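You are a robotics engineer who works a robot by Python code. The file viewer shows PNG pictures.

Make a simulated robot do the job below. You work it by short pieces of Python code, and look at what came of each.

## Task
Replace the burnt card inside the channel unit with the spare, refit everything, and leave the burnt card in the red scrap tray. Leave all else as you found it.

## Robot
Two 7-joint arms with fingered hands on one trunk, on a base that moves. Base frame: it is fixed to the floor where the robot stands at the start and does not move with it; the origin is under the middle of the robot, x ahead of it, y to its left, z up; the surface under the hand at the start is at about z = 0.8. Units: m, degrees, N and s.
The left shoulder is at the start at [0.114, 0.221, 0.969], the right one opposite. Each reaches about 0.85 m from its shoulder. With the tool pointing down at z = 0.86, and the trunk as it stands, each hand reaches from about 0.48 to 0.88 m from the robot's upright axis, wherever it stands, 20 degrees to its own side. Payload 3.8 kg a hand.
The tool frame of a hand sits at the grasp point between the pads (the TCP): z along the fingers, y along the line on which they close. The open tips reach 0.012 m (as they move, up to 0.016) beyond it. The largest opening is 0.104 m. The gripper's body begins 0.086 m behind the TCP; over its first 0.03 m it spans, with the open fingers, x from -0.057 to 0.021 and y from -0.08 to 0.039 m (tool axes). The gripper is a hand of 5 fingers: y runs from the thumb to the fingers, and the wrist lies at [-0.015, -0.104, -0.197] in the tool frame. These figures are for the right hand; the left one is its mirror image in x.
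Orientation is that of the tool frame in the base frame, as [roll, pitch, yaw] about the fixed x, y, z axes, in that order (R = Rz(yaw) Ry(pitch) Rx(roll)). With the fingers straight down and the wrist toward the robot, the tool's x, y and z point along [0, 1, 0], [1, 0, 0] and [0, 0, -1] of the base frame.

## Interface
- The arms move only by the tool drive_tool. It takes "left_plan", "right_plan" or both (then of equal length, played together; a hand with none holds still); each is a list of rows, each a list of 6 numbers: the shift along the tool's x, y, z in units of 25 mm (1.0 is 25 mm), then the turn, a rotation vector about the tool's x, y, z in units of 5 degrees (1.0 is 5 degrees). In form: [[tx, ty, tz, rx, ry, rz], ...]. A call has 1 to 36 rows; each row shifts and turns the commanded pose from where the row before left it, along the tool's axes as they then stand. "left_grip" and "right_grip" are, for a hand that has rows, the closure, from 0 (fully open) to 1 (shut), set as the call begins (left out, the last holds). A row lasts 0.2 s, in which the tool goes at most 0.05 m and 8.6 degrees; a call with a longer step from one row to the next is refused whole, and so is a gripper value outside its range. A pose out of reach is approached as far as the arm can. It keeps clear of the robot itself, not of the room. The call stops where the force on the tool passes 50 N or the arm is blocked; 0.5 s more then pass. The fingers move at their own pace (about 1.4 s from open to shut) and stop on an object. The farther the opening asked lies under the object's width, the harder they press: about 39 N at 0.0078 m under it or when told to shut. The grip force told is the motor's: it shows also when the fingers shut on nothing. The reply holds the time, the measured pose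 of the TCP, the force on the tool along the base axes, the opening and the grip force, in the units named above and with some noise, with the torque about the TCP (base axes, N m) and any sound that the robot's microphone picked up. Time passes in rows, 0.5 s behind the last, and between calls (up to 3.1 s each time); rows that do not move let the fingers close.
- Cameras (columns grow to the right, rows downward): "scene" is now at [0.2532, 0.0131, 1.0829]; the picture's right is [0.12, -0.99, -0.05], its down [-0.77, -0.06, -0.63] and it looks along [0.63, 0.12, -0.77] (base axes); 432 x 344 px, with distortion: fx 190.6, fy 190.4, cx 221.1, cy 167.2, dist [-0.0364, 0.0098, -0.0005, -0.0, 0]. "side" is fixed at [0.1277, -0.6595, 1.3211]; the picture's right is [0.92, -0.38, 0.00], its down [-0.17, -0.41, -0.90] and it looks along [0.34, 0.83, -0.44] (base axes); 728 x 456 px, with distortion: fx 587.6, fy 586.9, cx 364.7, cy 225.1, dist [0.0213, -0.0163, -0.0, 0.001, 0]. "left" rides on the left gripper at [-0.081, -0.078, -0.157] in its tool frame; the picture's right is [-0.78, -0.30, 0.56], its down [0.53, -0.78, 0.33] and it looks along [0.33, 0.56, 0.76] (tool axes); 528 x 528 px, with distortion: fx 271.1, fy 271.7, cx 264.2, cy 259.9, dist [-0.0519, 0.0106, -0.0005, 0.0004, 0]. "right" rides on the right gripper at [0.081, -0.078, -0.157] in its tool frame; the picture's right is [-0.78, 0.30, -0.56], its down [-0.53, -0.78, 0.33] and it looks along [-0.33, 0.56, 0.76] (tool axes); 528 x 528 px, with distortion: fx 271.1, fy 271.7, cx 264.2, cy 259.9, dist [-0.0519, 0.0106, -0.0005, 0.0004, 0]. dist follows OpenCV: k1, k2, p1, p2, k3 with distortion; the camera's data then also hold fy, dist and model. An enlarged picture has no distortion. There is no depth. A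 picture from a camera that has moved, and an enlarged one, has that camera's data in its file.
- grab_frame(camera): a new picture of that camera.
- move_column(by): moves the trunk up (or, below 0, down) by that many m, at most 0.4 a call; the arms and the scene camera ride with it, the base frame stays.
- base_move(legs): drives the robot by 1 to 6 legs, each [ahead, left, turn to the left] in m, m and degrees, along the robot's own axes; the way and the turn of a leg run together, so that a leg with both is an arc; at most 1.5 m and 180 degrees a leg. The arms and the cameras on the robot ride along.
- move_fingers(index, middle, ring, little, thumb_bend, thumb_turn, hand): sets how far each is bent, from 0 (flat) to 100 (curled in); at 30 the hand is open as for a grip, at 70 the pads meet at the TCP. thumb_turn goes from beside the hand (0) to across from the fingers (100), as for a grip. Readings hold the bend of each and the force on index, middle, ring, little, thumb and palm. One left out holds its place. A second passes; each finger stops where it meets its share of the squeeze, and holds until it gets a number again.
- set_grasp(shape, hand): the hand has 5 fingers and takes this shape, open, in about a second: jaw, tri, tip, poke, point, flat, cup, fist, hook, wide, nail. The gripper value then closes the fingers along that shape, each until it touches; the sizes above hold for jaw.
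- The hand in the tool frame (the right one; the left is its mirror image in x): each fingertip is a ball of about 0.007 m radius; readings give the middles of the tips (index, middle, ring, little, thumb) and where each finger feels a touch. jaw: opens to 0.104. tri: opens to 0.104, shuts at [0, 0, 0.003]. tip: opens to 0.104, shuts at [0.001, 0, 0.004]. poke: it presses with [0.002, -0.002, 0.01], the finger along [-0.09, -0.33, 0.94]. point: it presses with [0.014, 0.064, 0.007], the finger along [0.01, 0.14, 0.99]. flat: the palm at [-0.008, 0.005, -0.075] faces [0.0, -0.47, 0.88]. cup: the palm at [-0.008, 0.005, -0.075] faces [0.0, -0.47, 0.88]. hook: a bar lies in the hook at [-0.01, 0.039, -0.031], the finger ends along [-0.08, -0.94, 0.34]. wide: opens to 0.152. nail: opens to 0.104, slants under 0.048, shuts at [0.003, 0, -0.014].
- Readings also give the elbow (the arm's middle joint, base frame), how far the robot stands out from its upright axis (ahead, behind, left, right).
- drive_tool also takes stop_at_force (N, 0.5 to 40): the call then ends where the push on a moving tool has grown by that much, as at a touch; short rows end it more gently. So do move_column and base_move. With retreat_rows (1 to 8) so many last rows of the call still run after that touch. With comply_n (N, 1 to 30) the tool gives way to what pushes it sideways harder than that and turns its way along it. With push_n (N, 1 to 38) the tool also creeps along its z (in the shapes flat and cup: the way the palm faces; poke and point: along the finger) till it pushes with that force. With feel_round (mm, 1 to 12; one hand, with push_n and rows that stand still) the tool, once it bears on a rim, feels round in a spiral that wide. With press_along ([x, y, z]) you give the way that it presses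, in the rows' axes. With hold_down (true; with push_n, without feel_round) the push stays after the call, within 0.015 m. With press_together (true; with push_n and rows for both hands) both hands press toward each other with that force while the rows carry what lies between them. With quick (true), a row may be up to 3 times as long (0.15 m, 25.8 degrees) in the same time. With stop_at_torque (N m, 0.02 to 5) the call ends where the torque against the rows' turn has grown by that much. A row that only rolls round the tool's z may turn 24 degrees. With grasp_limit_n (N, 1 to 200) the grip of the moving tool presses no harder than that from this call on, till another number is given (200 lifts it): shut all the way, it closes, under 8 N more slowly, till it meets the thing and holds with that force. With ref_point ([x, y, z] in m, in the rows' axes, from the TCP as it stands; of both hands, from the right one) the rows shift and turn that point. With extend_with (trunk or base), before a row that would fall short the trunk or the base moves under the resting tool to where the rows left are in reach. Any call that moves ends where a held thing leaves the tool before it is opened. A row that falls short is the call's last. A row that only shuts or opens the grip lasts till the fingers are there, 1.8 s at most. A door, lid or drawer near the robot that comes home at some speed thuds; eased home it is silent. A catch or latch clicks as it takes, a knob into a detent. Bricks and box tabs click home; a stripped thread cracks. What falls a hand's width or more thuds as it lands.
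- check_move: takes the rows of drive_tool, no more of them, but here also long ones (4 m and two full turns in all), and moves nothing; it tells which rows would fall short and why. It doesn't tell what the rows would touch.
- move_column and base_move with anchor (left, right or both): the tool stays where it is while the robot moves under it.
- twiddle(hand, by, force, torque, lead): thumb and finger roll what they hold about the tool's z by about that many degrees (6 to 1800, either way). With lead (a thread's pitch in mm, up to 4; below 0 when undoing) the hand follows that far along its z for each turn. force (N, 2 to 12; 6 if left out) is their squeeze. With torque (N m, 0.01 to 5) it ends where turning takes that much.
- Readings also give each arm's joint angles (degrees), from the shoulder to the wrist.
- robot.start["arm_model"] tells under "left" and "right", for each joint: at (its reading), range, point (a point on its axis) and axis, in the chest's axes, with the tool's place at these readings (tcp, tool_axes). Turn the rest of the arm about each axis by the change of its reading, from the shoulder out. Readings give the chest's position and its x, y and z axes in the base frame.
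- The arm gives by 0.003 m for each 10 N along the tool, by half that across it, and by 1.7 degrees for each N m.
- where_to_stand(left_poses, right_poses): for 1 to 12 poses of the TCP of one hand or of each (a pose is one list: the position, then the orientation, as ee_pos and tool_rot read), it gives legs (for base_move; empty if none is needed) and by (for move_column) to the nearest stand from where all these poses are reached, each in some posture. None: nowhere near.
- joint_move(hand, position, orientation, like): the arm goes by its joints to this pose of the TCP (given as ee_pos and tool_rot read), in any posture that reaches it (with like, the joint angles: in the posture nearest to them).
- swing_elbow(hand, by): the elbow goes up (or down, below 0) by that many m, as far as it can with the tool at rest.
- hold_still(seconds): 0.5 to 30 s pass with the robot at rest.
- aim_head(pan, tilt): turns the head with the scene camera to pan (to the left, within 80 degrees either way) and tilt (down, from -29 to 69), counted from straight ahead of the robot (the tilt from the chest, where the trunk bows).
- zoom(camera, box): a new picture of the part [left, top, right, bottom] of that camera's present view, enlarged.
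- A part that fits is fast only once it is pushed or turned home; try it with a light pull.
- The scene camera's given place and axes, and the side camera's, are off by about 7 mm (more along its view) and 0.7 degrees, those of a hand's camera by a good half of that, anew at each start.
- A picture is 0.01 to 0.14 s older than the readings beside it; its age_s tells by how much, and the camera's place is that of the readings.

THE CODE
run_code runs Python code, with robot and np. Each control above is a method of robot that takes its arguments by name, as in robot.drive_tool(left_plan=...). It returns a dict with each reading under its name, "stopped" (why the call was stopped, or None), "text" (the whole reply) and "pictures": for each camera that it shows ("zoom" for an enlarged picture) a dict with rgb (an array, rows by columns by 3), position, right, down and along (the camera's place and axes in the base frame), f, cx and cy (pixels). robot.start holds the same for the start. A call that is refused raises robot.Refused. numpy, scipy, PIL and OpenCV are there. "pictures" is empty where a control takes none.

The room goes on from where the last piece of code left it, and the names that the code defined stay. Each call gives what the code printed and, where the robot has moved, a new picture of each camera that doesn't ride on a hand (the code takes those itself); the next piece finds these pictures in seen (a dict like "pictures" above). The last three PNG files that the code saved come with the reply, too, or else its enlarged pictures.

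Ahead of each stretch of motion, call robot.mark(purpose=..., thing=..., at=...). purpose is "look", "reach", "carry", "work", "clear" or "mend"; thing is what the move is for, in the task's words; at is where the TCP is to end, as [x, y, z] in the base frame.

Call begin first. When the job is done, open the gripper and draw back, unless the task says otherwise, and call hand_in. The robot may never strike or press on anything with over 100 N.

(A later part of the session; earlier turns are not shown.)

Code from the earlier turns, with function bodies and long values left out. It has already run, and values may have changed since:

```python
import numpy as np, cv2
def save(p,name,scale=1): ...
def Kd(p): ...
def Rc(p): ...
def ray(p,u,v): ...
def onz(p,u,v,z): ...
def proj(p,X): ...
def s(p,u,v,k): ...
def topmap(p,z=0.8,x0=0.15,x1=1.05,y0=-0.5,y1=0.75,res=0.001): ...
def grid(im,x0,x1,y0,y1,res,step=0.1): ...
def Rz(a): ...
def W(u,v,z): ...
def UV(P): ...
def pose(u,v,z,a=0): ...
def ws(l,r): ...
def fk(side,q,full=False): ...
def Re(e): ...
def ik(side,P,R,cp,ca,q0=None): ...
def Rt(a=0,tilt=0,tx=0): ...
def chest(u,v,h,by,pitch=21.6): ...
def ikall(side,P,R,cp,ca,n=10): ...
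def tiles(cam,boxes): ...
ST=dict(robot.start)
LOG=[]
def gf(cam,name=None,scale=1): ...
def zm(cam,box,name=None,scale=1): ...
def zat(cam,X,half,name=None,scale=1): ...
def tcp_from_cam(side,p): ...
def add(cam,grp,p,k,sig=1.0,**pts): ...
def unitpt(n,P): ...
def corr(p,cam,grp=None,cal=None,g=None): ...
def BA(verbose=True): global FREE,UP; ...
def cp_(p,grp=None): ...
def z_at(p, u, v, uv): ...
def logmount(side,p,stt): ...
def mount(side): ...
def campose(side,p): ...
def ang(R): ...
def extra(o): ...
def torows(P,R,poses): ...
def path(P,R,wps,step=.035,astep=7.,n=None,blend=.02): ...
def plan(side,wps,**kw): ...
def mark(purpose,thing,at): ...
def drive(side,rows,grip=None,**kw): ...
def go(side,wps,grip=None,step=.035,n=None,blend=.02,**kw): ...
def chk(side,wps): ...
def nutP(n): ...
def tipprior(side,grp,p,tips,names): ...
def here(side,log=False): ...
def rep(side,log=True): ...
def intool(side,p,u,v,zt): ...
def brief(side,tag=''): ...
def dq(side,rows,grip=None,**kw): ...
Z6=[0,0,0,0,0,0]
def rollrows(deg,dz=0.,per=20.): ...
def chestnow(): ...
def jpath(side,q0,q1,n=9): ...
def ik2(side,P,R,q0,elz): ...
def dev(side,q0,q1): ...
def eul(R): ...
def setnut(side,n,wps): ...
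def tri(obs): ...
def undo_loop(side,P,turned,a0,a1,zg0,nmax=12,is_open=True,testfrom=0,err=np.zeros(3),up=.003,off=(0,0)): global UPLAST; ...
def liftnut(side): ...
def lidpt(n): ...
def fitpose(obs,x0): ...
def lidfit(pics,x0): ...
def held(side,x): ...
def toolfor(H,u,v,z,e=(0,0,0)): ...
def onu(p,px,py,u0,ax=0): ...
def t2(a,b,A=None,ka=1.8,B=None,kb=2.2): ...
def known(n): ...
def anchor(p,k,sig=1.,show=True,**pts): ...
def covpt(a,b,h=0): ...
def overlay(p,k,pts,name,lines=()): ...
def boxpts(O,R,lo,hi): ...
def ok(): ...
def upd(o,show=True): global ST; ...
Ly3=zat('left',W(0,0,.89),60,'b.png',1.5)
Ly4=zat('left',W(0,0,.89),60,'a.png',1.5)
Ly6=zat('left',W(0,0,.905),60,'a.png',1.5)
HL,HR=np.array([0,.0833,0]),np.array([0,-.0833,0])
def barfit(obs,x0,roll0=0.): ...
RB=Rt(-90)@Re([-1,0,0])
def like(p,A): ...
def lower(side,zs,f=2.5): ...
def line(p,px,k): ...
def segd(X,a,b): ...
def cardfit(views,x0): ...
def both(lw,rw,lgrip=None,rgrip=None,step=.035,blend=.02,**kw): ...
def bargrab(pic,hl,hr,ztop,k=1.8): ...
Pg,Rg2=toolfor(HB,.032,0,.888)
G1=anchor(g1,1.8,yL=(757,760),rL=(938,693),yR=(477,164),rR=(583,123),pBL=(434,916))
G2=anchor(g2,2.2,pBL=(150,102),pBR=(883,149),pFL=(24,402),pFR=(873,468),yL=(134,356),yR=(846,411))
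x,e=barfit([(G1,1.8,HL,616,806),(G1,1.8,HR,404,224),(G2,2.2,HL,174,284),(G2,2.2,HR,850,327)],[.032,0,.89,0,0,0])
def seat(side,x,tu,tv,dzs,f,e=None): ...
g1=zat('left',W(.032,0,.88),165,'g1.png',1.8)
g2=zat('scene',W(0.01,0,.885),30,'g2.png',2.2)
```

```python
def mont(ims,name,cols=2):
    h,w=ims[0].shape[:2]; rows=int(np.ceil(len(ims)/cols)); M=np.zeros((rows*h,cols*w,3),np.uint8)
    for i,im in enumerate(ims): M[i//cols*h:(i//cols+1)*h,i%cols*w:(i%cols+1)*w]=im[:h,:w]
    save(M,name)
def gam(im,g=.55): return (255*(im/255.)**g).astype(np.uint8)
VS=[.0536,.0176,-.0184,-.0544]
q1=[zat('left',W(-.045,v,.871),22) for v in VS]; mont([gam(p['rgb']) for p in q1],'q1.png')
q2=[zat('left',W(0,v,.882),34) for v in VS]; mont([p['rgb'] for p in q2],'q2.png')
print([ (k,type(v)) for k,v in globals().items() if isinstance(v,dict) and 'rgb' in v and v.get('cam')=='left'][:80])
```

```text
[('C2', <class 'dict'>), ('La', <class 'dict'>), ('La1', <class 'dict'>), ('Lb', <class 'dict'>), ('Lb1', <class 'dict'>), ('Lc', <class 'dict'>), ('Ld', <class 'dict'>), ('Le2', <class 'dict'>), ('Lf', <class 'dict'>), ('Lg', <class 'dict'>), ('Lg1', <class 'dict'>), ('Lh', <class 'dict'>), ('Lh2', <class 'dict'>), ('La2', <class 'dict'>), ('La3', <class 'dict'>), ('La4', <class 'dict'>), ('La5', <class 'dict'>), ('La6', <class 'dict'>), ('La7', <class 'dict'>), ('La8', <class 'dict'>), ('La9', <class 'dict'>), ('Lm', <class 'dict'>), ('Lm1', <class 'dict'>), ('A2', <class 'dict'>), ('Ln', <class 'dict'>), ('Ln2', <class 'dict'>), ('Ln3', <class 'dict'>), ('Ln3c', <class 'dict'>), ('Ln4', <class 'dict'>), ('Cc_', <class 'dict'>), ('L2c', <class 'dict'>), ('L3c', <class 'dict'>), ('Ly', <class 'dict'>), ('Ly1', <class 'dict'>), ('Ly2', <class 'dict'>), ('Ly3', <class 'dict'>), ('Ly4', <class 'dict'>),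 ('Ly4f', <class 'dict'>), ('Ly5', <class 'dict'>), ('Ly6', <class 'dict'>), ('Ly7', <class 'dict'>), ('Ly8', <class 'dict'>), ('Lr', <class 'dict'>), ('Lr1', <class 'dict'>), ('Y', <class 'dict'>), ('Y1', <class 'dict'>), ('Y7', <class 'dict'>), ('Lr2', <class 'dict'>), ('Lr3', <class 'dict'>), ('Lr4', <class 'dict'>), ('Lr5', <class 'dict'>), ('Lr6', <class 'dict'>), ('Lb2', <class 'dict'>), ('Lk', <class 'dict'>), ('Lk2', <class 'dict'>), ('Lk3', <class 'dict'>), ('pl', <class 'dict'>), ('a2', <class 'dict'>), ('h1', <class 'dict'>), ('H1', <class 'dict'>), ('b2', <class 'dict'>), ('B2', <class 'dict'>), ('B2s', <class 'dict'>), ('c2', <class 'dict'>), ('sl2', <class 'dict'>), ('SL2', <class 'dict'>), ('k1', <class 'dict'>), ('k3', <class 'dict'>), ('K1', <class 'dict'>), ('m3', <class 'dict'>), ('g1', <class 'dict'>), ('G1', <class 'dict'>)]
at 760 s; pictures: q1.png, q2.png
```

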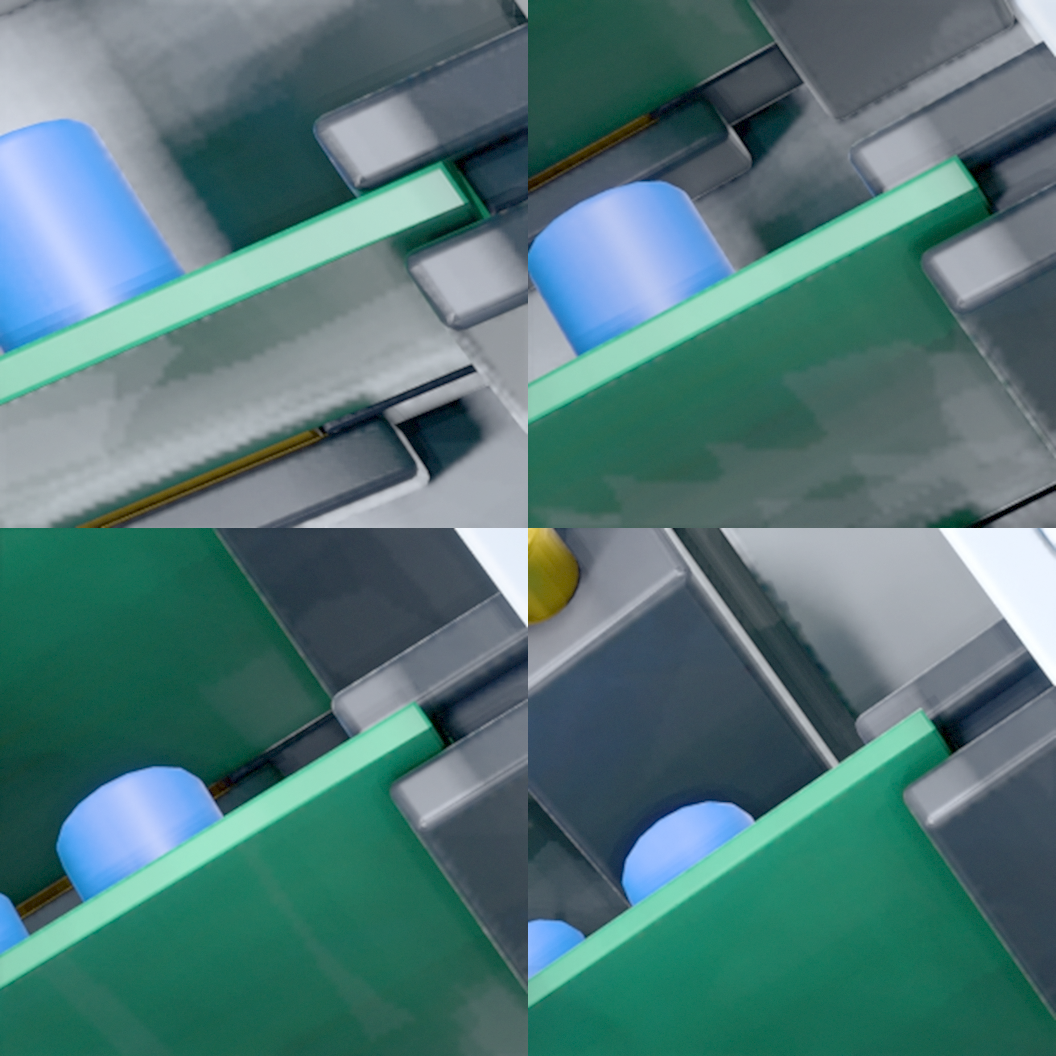

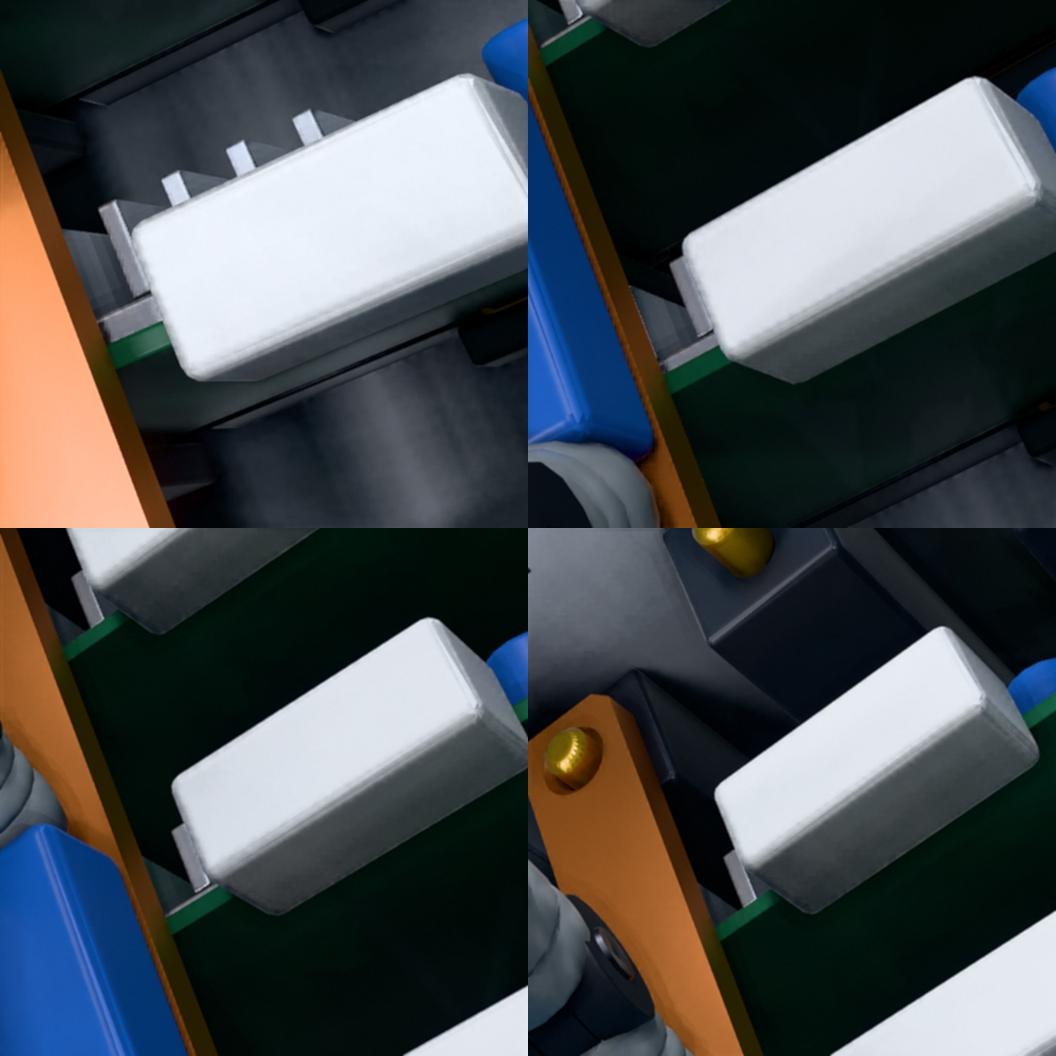

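```python
org=[(0,0),(528,0),(0,528),(528,528)]
D=[[(443,162),(469,203),(414,262),(455,318),(317,127)],[(957,156),(979,191),(926,257),(960,303),(853,152)],[(415,703),(433,730),(394,786),(421,822),(334,698)],[(923,708),(937,728),(906,792),(927,820),(859,722)]]
for p,o,d in zip(q1,org,D):
    Q=cp_(p); pts=[UV(onz(Q,x-o[0],y-o[1],z)) for (x,y),z in zip(d,[.873,.873,.869,.869,.869])]
    c=(pts[0]+pts[1])/2; g=(pts[3]+pts[4])/2
    print(np.round((c-g)*1e3,2),np.round((c-pts[2])*1e3,2),np.round((pts[1]-pts[0])*1e3,2))
# old pictures round the pops
for n in ['Ly','Ly1','Ly2','Ly3','Ly4','Ly4f','Ly5','Ly6','Ly7','Ly8','Lr','Lr1']:
    p=globals()[n]; print(n,UV(np.array(p['position'])),round(p['f']),p['rgb'].shape)
```

```text
[-3.52  0.35  4.  ] [-3.46 -1.77  4.  ] [0.08 2.01 0.  ]
[-3.93  0.55  4.  ] [-3.95 -1.42  4.  ] [0.09 2.16 0.  ]
[-3.38  1.53  4.  ] [-3.42 -0.58  4.  ] [0.03 2.1  0.  ]
[-3.6   1.35  4.  ] [-3.66 -0.72  4.  ] [-0.01  1.96  0.  ]
Ly [-0.0862 -0.0814  1.0797] 271 (528, 528, 3)
Ly1 [-0.0862 -0.0814  1.0797] 696 (528, 528, 3)
Ly2 [-0.0839 -0.0818  1.0603] 1178 (528, 528, 3)
Ly3 [-0.0866 -0.0805  1.0487] 1180 (528, 528, 3)
Ly4 [-0.0848 -0.0831  1.0468] 1179 (528, 528, 3)
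Ly4f [-0.0848 -0.0831  1.0468] 271 (528, 528, 3)
Ly5 [-0.0848 -0.0831  1.0468] 513 (528, 528, 3)
Ly6 [-0.0848 -0.0819  1.0635] 1178 (528, 528, 3)
Ly7 [-0.0848 -0.0819  1.0635] 513 (528, 528, 3)
Ly8 [-0.01    0.1762  0.9922] 271 (528, 528, 3)
Lr [-0.1111  0.0804  1.0749] 271 (528, 528, 3)
Lr1 [-0.1111  0.0804  1.0749] 632 (528, 528, 3)
at 760 s; pictures: none, as the robot has not moved
```

```python
save(Ly3,'o1.png',1.9);save(Ly4,'o2.png',1.9);save(Ly6,'o3.png',1.9)
print(LOG[177]['text']);print(LOG[178]['text'])
```

```text
clock: 636.6
left_ee_pos: [0.3924, 0.1434, 0.8942]
left_tool_rot: [177.0, 0.1, 102.1]
left_contact_force: [-0.1, -0.6, 0.5]
left_ft_torque: [0.0, -0.05, -0.01]
left_finger_gap: 0.0191
left_finger_force: 0.1
left_shape: tri
left_bend: [62.0, 63.0, 95.0, 96.0, 62.0, 100.0]
left_finger forces: [0.1, 1.4, 0.0, 0.0, 0.1, 0.1]
left_fingertips: [[-0.0083, 0.0165, 0.005], [0.0092, 0.0163, 0.0043], [0.0253, -0.0069, -0.0562], [0.0369, -0.0089, -0.0619], [-0.0004, -0.0178, 0.0025]]
left_touch: [-, [0.0097, 0.0228, 0.0066], -, -, -]
left_joint angles: [80.5, 41.7, -79.8, 106.9, 40.7, -75.1, 67.8]
left_elbow: [0.0497, 0.3703, 1.0799]
right_ee_pos: [0.4901, -0.1615, 1.0002]
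right_tool_rot: [179.9, 0.1, 117.1]
right_contact_force: [-0.4, -0.5, 0.3]
right_ft_torque: [-0.02, 0.01, -0.02]
right_finger_gap: 0.045
right_finger_force: 0.0
right_shape: tip
right_bend: [53.0, 93.0, 95.0, 96.0, 52.0, 100.0]
right_finger forces: [0.0, 0.1, 0.0, 0.0, 0.1, 0.0]
right_fingertips: [[0.0002, 0.0287, 0.004], [-0.0086, -0.0045, -0.0466], [-0.0249, -0.0083, -0.0564], [-0.0365, -0.0081, -0.0617], [-0.0002, -0.0306, 0.0026]]
right_joint angles: [105.1, 58.3, -90.9, 98.9, -103.0, 61.4, -150.1]
right_elbow: [0.1826, -0.4659, 1.1676]
left joints allow a turn about the tool's z of: [170.0, -130.0]
trunk travel left (down, up): [-0.226, 0.231]
robot x, y, heading: [-0.1364, -0.0651, 12.5]
stands out: [0.642, 0.37, 0.462, 0.521]
chest position: [-0.126, -0.0699, 1.1532]
chest axes: [[0.9672, 0.212, -0.1401], [-0.2141, 0.9768, 0.0001], [0.1369, 0.03, 0.9901]]
head pan, tilt: [7.6, 29.1]
clock: 638.2
left_ee_pos: [0.3934, 0.1447, 0.893]
left_tool_rot: [177.1, 0.1, 102.3]
left_contact_force: [-0.1, 1.3, 1.4]
left_mean force: [0.53, 1.01, 1.84]
left_ft_torque: [0.03, -0.06, 0.07]
left_finger_gap: 0.012
left_finger_force: 13.0
left_shape: tri
left_bend: [65.0, 68.0, 100.0, 100.0, 65.0, 100.0]
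left_finger forces: [7.8, 4.0, 0.1, 0.0, 11.3, 0.0]
left_fingertips: [[-0.009, 0.0126, 0.0042], [0.0093, 0.0116, 0.0031], [0.0247, -0.0056, -0.0627], [0.0358, -0.0064, -0.0694], [-0.0003, -0.0131, 0.0019]]
left_touch: [[-0.0127, 0.0126, 0.0104], [0.0088, 0.0072, 0.002], -, -, [0.0004, -0.0086, 0.0032]]
left_joint angles: [80.4, 41.6, -79.8, 106.8, 40.5, -75.1, 68.0]
left_elbow: [0.0497, 0.3703, 1.0799]
right_ee_pos: [0.4901, -0.1614, 1.0002]
right_tool_rot: [179.9, 0.1, 117.1]
right_contact_force: [0.5, 0.2, 0.2]
right_mean force: [0.01, -0.01, -0.11]
right_ft_torque: [0.02, 0.0, -0.02]
right_finger_gap: 0.045
right_finger_force: 0.0
right_shape: tip
right_bend: [53.0, 93.0, 95.0, 96.0, 52.0, 100.0]
right_finger forces: [0.1, 0.0, 0.0, 0.1, 0.0, 0.0]
right_fingertips: [[0.0002, 0.0287, 0.004], [-0.0086, -0.0045, -0.0466], [-0.0249, -0.0083, -0.0564], [-0.0365, -0.0081, -0.0617], [-0.0002, -0.0306, 0.0026]]
right_joint angles: [105.1, 58.3, -90.9, 98.9, -103.0, 61.4, -150.1]
right_elbow: [0.1826, -0.4659, 1.1676]
left joints allow a turn about the tool's z of: [170.0, -130.0]
trunk travel left (down, up): [-0.226, 0.231]
robot x, y, heading: [-0.1363, -0.0651, 12.5]
stands out: [0.642, 0.37, 0.462, 0.521]
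chest position: [-0.126, -0.0698, 1.1532]
chest axes: [[0.9672, 0.212, -0.1402], [-0.2142, 0.9768, 0.0], [0.1369, 0.0301, 0.9901]]
head pan, tilt: [7.6, 29.1]
heard: pop, pop
at 760 s; pictures: o1.png, o2.png, o3.png
```

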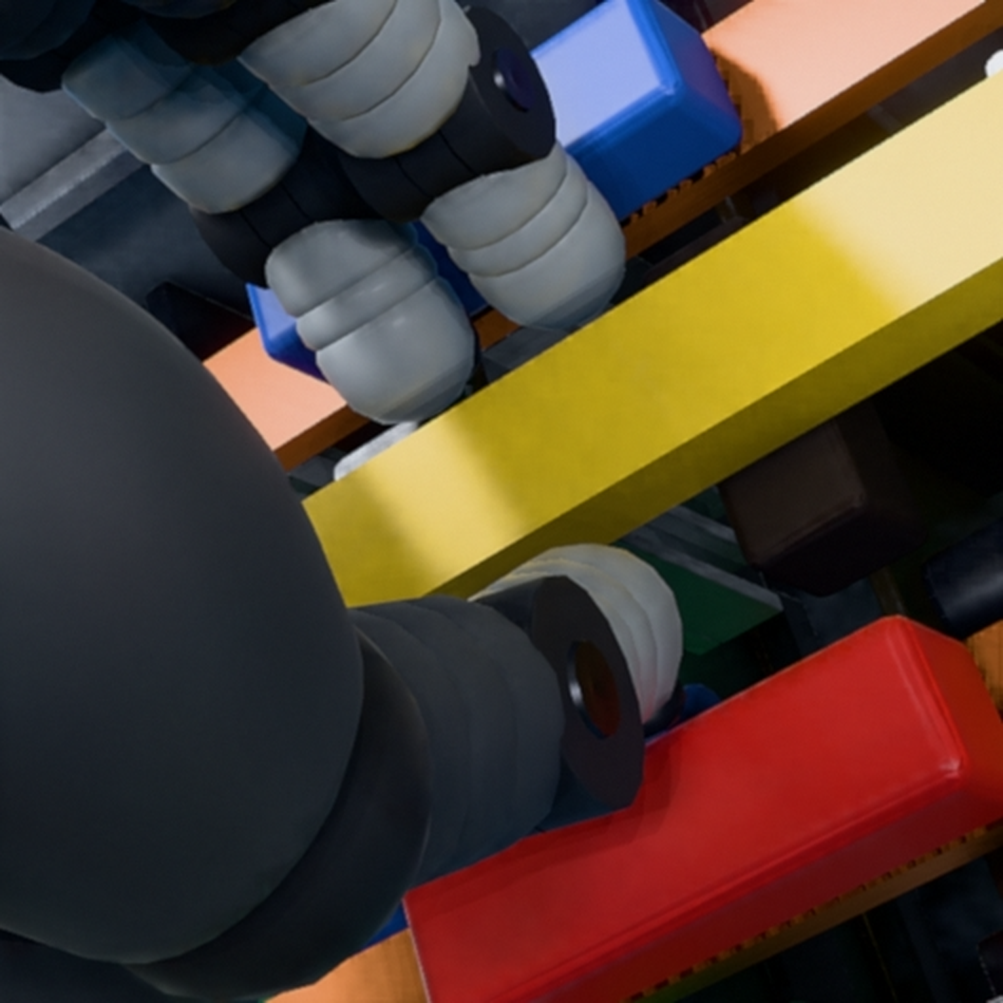

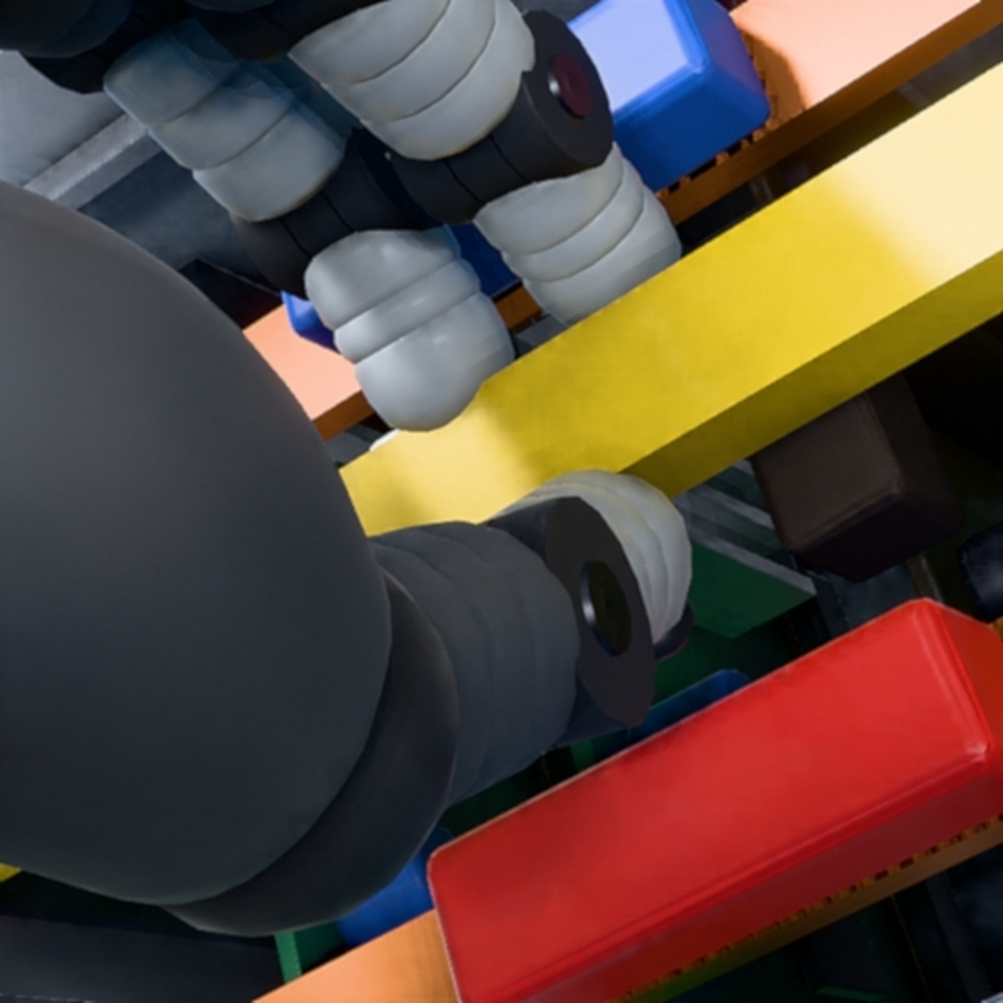

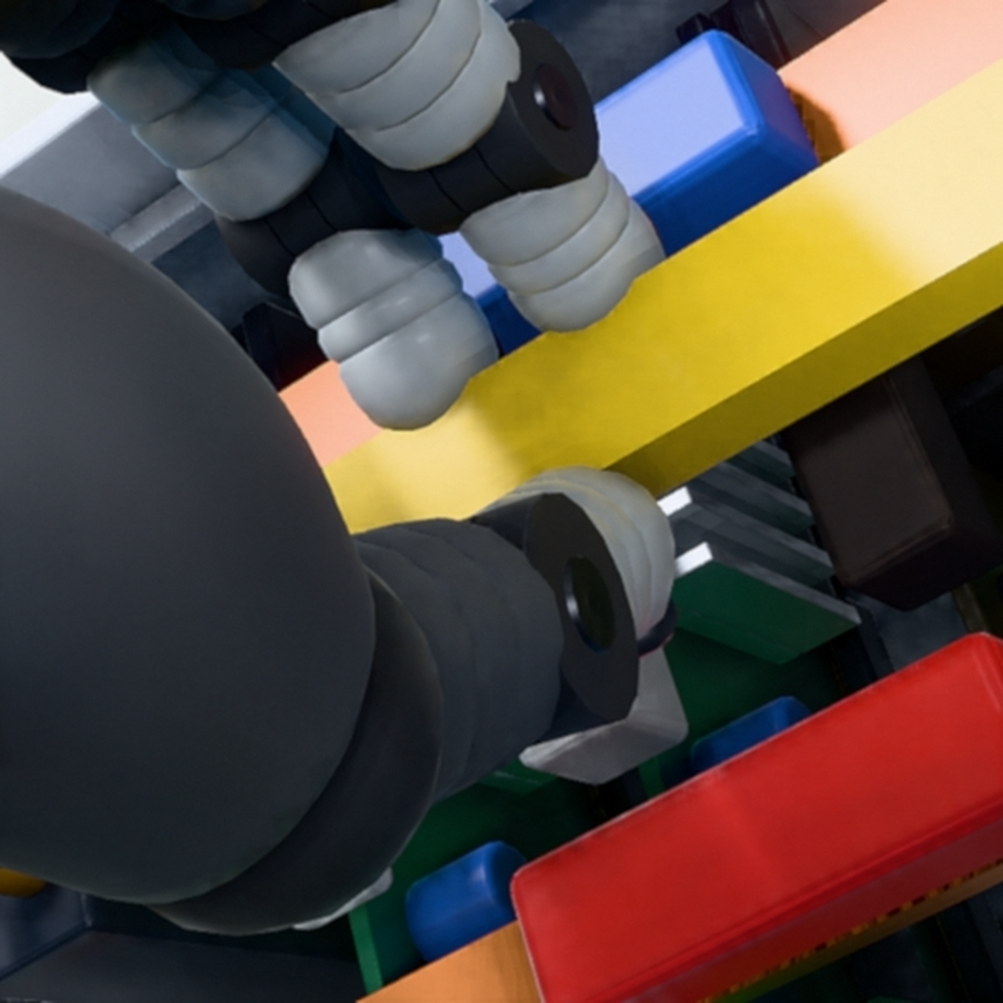

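```python
mark('mend','blue bus bar',W(.03,.23,.965))
dq('left',[[0,0,-z/.025,0,0,0] for z in (.003,.003,.003,.004,.006)],stop_at_force=14); P,R,F,T=brief('left'); ok()
assert abs(F[2])<3 and ST['left_finger_gap']>.04
mark('mend','card CH2',W(-.0008,.0172,.884))
Rg=Rt(0)@Re([-1,0,0])
both([(P+[0,0,.058],R),(W(.03,.23,.965),RB)],[(W(.02,-.16,.965),Rt(8)),(W(-.0008,.0172,.955),Rg),(W(-.0008,.0172,.925),Rg)],rgrip=.6,step=.028); ok()
c1=zat('right',W(0,.018,.885),70,'c1.png',1.8)
c3=zat('scene',W(0,.018,.89),29,'c3.png',2.2)
```

```text
t=761.2 [ 0.0312 -0.0018  0.9025] [  0.02  -1.28 -89.7 ] F [ 0.6 -0.7 -1. ] Tz 0.00 gap 0.0421 13.2 13.2 [ 80  30 -65  64 102 -77 -62] 
  >> left_touch: [[0.0001, 0.0237, 0.0038], -, -, -, [0.0002, -0.0253, 0.0021]] | left joints allow a turn about the tool's z of: [10.0, -230.0] | right joints allow a turn about the tool's z of: [50.0, -50.0]
left t=764.5 at [0.0314 0.2318 0.9641] read- [-0.4 -0.2  0.3] fk- [-1.  -0.2  0.3] att [  0.14  -1.08 -90.17] F [ 0.3 -0.5 -1.4] T [-0.01 -0.02  0.03] gap 0.0421 14.1 [14.0, 0.0, 0.0, 0.1, 14.0, 0.1] q [ 87  42 -59  43 106 -99 -86] stop None
right t=764.5 at [-0.0008  0.0177  0.9252] read- [ 0.1 -0.3  0.2] fk- [-1.6  0.8  0.9] att [ 0.07 -1.2   0.04] F [-0.6  0.2 -0.1] T [ 0.01 -0.   -0.02] gap 0.0401 0.0 [0.0, 0.0, 0.0, 0.0, 0.0, 0.0] q [ 101    3  -98   80 -124   76  -97] stop None
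at 765 s; pictures: scene, side, c1.png, c3.png
```

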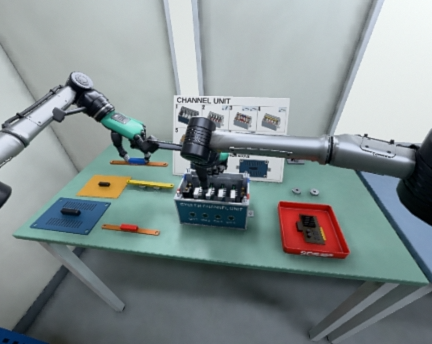

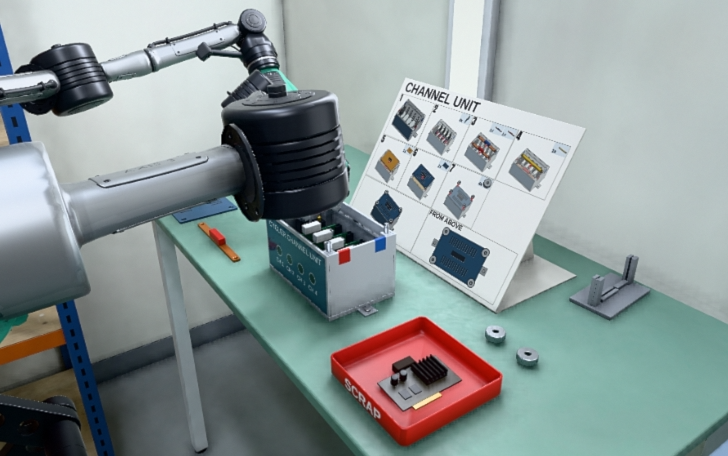

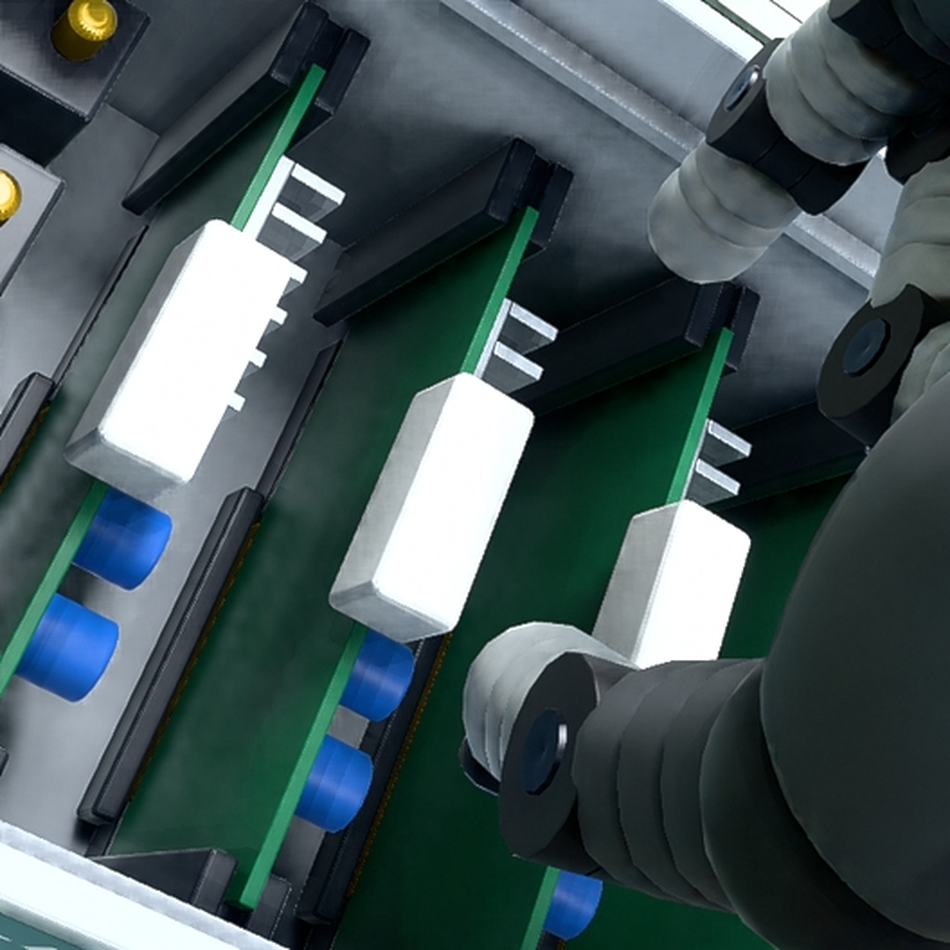

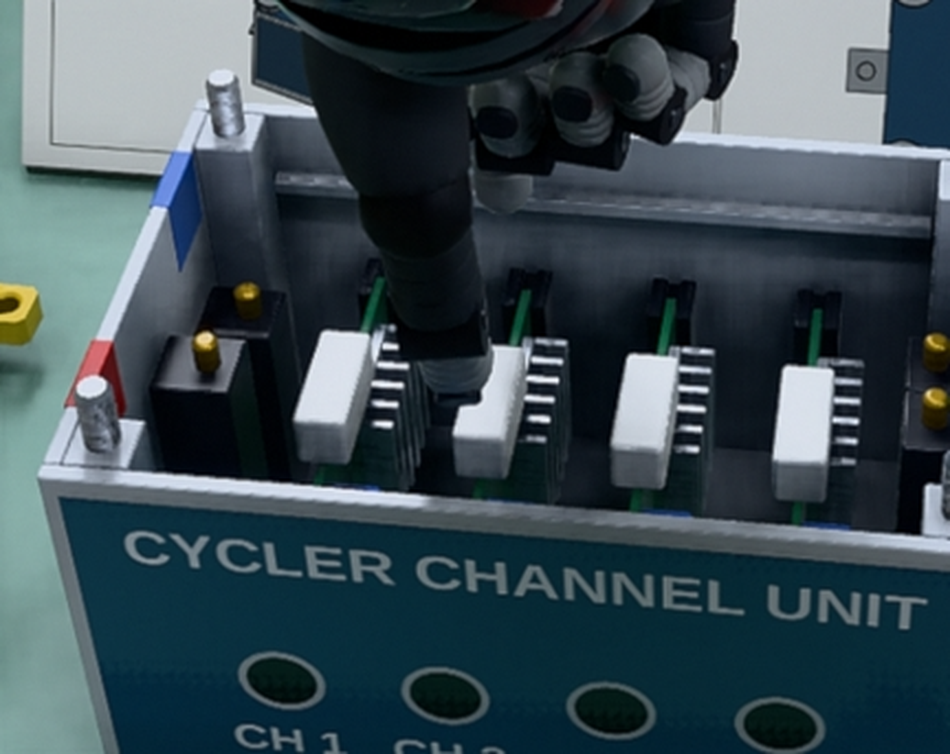

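```python
C1=cp_(c1)
x,e=cardfit([(C1,1.8,dict(tBL=(464,371),tBR=(535,412),tFR=(451,630),tFL=(373,582),bFL=(328,602),bFR=(400,643),bBL=(419,394),cB=(532,209),cF=(246,906)))],[0,.0176,.873,0,0,0]); print(x,e)
Pc,Rcam=campose('right',c1); P,R=here('right')
d=W(x[0]-.0003,x[1],x[2]+.0113)-Pc; print(UV(P+d))
dq('right',torows(P,R,path(P,R,[(P+d,R)],n=5)),stop_at_force=3.5); P,R,F,T=brief('right')
c1=zat('right',W(0,.018,.88),60,'c1.png',1.8)
```

```text
[-0.0015  0.0179  0.8716  0.7839  1.2849 -0.786 ] 1.06
[-0.0017  0.0176  0.8831]
 t=766.8 [-0.0037  0.0185  0.8833] [ 0.07 -1.19  0.08] F [ 0.4 -0.1 -0.1] Tz 0.00 gap 0.0401 0.1 0.0 [  98    2 -101   79 -127   73  -94]
at 767 s; pictures: scene, side, c1.png
```

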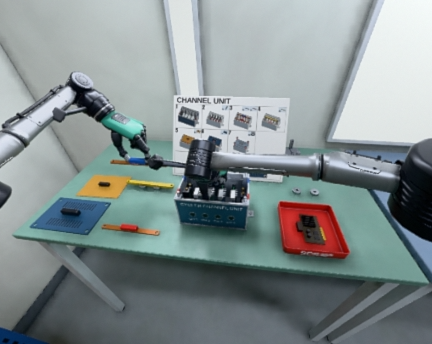

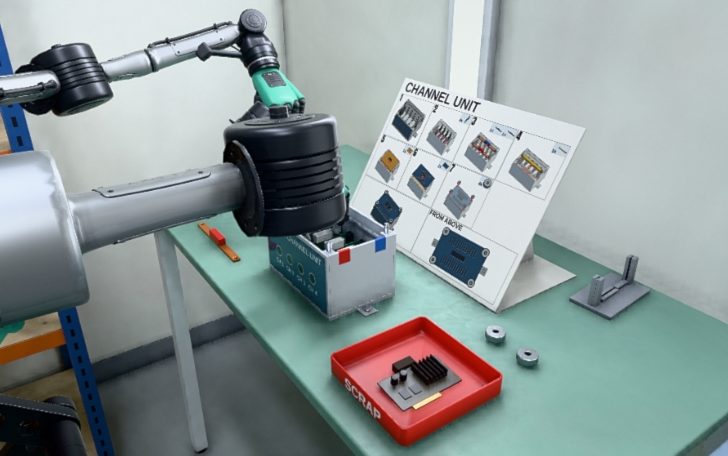

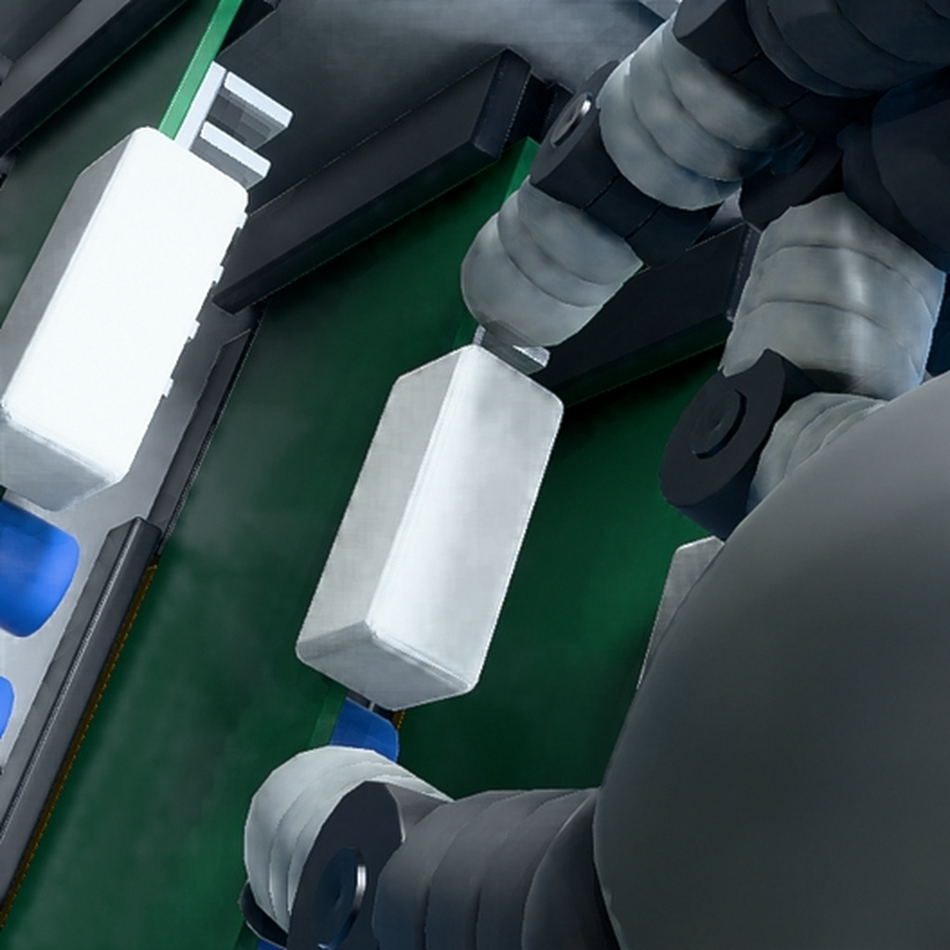

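```python
P,R=here('right')
T=np.array([intool('right',*s(c1,*px,1.8),P[2]-.886) for px in [(474,343),(565,402),(472,692),(369,626)]]).mean(0); print(T)
dq('right',[[T[0]/.025,(T[1]+.0003)/.025,0,0,0,0]],grip=1,grasp_limit_n=14)
dq('right',[Z6]); P,R,F,T_=brief('right','pinched'); print({k:v for k,v in ST.items() if 'touch' in k and 'right' in k})
z0=P[2]
if abs(F[0])<3.5:
    for i in range(2):
        dq('right',[[0,0,-.0012/.025,0,0,0],Z6,Z6]); P,R,F,T_=brief('right','pull'); print(ST['right_mean force'],round((P[2]-z0)*1e3,1))
        if ST['right_mean force'][2]<-2.5: break
c1=zat('right',W(0,.018,.88),60,'c1.png',1.8)
```

```text
[-0.0003 -0.     -0.0027]
pinched t=768.7 [-0.0022  0.0175  0.8824] [ 0.07 -1.31 -0.12] F [2.1 0.3 0.7] Tz 0.02 gap 0.0224 15.5 13.2 [  98    3 -101   79 -128   73  -94] 
{'right_touch': [[0.0011, 0.0161, 0.0046], None, None, None, [-0.0006, -0.0135, 0.0029]]}
pull t=769.5 [-0.0017  0.0183  0.8831] [ 0.1  -1.26  0.  ] F [ 2.4 -1.   0.7] Tz -0.02 gap 0.022 15.3 13.0 [  98    3 -101   79 -127   73  -94] 
[2.5, 0.56, -0.88] 0.6
pull t=770.2 [-0.0012  0.0176  0.8848] [ 0.11 -1.31 -0.01] F [ 2.1  0.9 -1.1] Tz 0.00 gap 0.022 15.2 13.2 [  98    3 -101   79 -127   73  -94] 
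[2.38, 0.09, -0.4] 2.4
at 770 s; pictures: scene, side, c1.png
```

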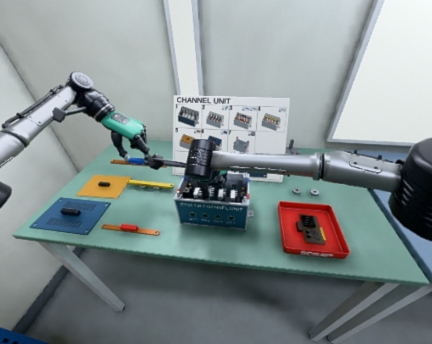

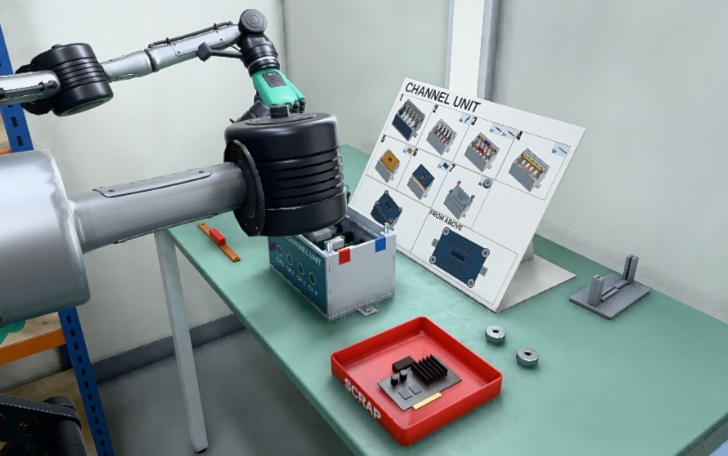

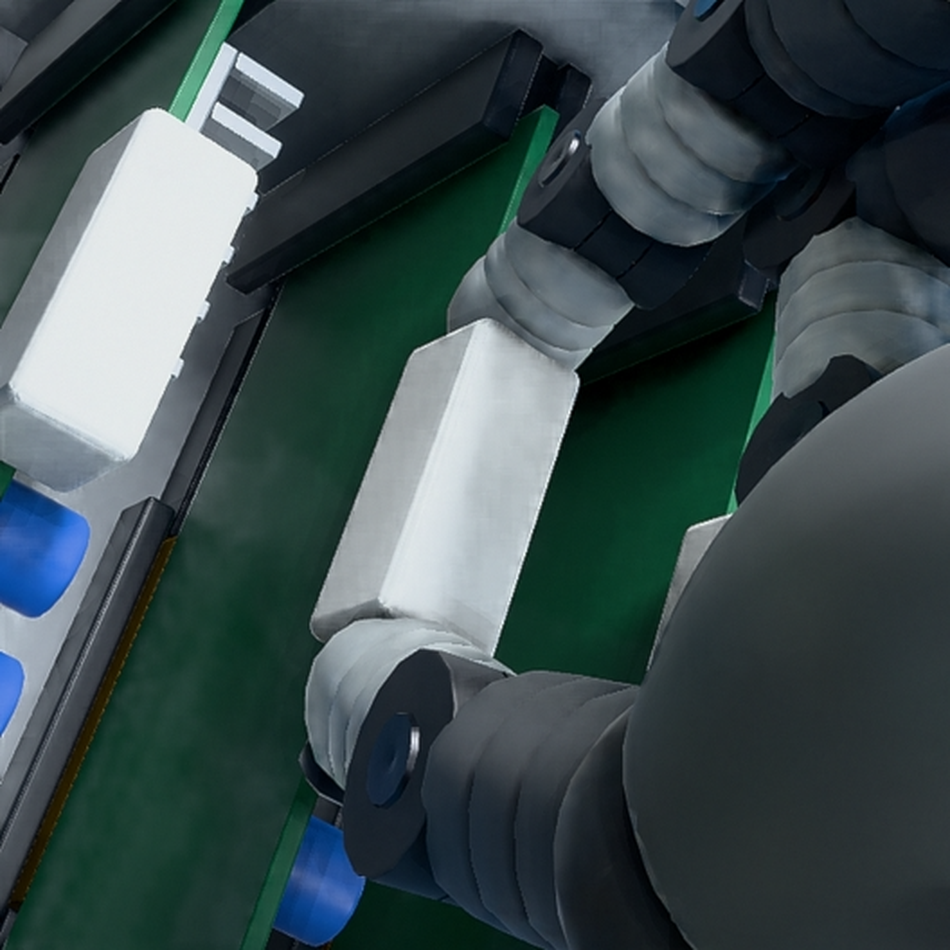

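```python
mark('mend','card CH2',W(-.001,.0176,.883))
P,R=here('right'); d=W(.0008,0,0)-W(0,0,0)
dq('right',torows(P,R,[(P+d+[0,0,z],R) for z in (.003,.008,.012,.014)]),stop_at_force=6); P,R,F,T=brief('right','up'); ok()
dn=P[2]-.8824
o=dq('right',torows(P,R,[(P-[0,0,z],R) for z in (.003,.008,dn-.004,dn-.002,dn-.0005,dn+.001,dn+.0025,dn+.004,dn+.0055)]),stop_at_force=13); P,R,F,T=brief('right','pressed')
c1=zat('right',W(0,.018,.88),80,'c1.png',1.8)
```

```text
up t=771.4 [-0.0005  0.0177  0.9005] [ 0.1  -1.2  -0.04] F [-0.6  0.3  0. ] Tz -0.02 gap 0.022 14.3 14.5 [  99    3 -100   79 -126   74  -95] 
  >> heard: snap
pressed t=773.5 [0.0003 0.0163 0.8828] [ 0.17 -1.34 -0.04] F [-0.  -1.5 11.1] Tz 0.00 gap 0.0221 14.9 23.9 [  97    2 -101   78 -127   72  -95]
at 774 s; pictures: scene, side, c1.png
```

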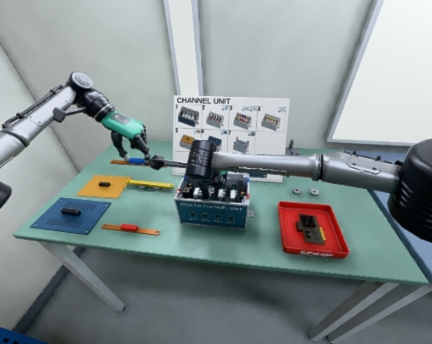

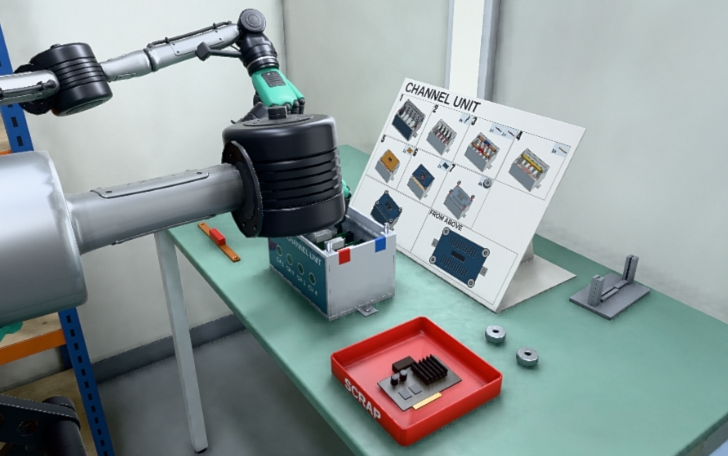

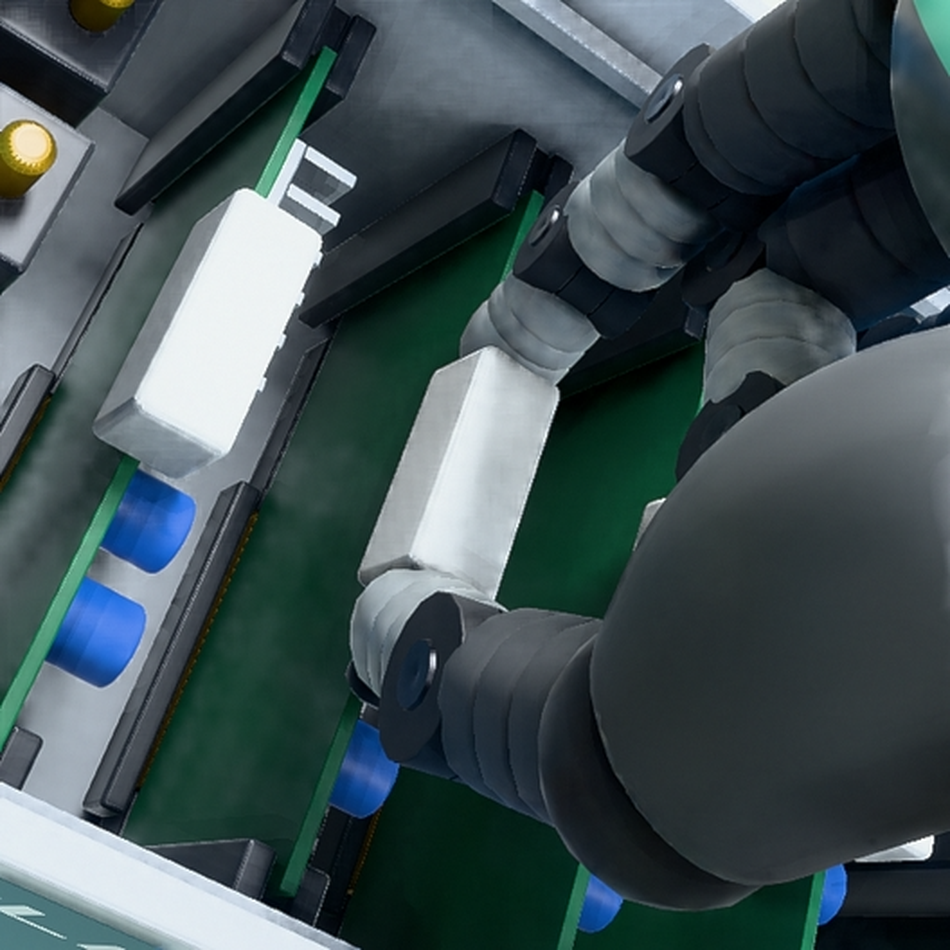

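```python
dq('right',[[0,0,-.12,0,0,0],[0,0,-.1,0,0,0],[0,0,-.05,0,0,0],Z6,Z6]); P,R,F,T=brief('right','eased'); Fm=ST['right_mean force']; print(Fm)
for i in range(2):
    if Fm[2]<-2: break
    dz=min(.002,max(.0006,(Fm[2]+2.8)*.0005))
    dq('right',[[0,0,-dz/.025,0,0,0],Z6,Z6]); P,R,F,T=brief('right','pull %.1f'%(dz*1e3)); Fm=ST['right_mean force']; print(Fm)
if Fm[2]<-1.8 and not any('pop' in l.get('text','') for l in LOG[-4:]):
    mark('clear','card CH2',W(.05,-.29,.965))
    drive('right',[Z6],grip=.6)
```

```text
eased t=774.6 [-0.0003  0.0169  0.8832] [ 0.08 -1.16  0.04] F [ 1.6 -0.6  2. ] Tz 0.00 gap 0.0224 15.4 14.9 [  98    3 -101   78 -127   73  -94] 
[1.74, 0.09, 1.43]
pull 2.0 t=775.4 [-0.0005  0.0175  0.8836] [ 0.02 -1.13  0.05] F [ 1.8 -0.2 -2.8] Tz -0.01 gap 0.0222 14.8 13.1 [  98    2 -101   78 -127   73  -94] 
[0.98, -1.31, -1.67]
pull 0.6 t=776.0 [-0.0005  0.0157  0.8834] [ 0.02 -1.03 -0.04] F [ 1.3 -0.5 -5.8] Tz -0.01 gap 0.0219 14.4 12.9 [  98    3 -101   78 -127   73  -94] 
[1.49, -0.65, -5.34]
  >> left_touch: [[-0.0017, 0.0238, 0.004], -, -, -, [-0.0016, -0.0258, 0.0029]] | right joints allow a turn about the tool's z of: [50.0, -50.0]
right t=778.8 at [-0.0012  0.0168  0.8834] read- [-1.1  0.  -1.3] fk- [-0.8 -1.4 -0.4] att [ 0.1  -1.17  0.06] F [ 0.3 -0.2 -0.6] T [0.02 0.03 0.03] gap 0.0423 0.1 [0.0, 0.1, 0.0, 0.0, 0.0, 0.0] q [  98    3 -101   78 -127   73  -94] stop None
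at 779 s; pictures: scene, side
```

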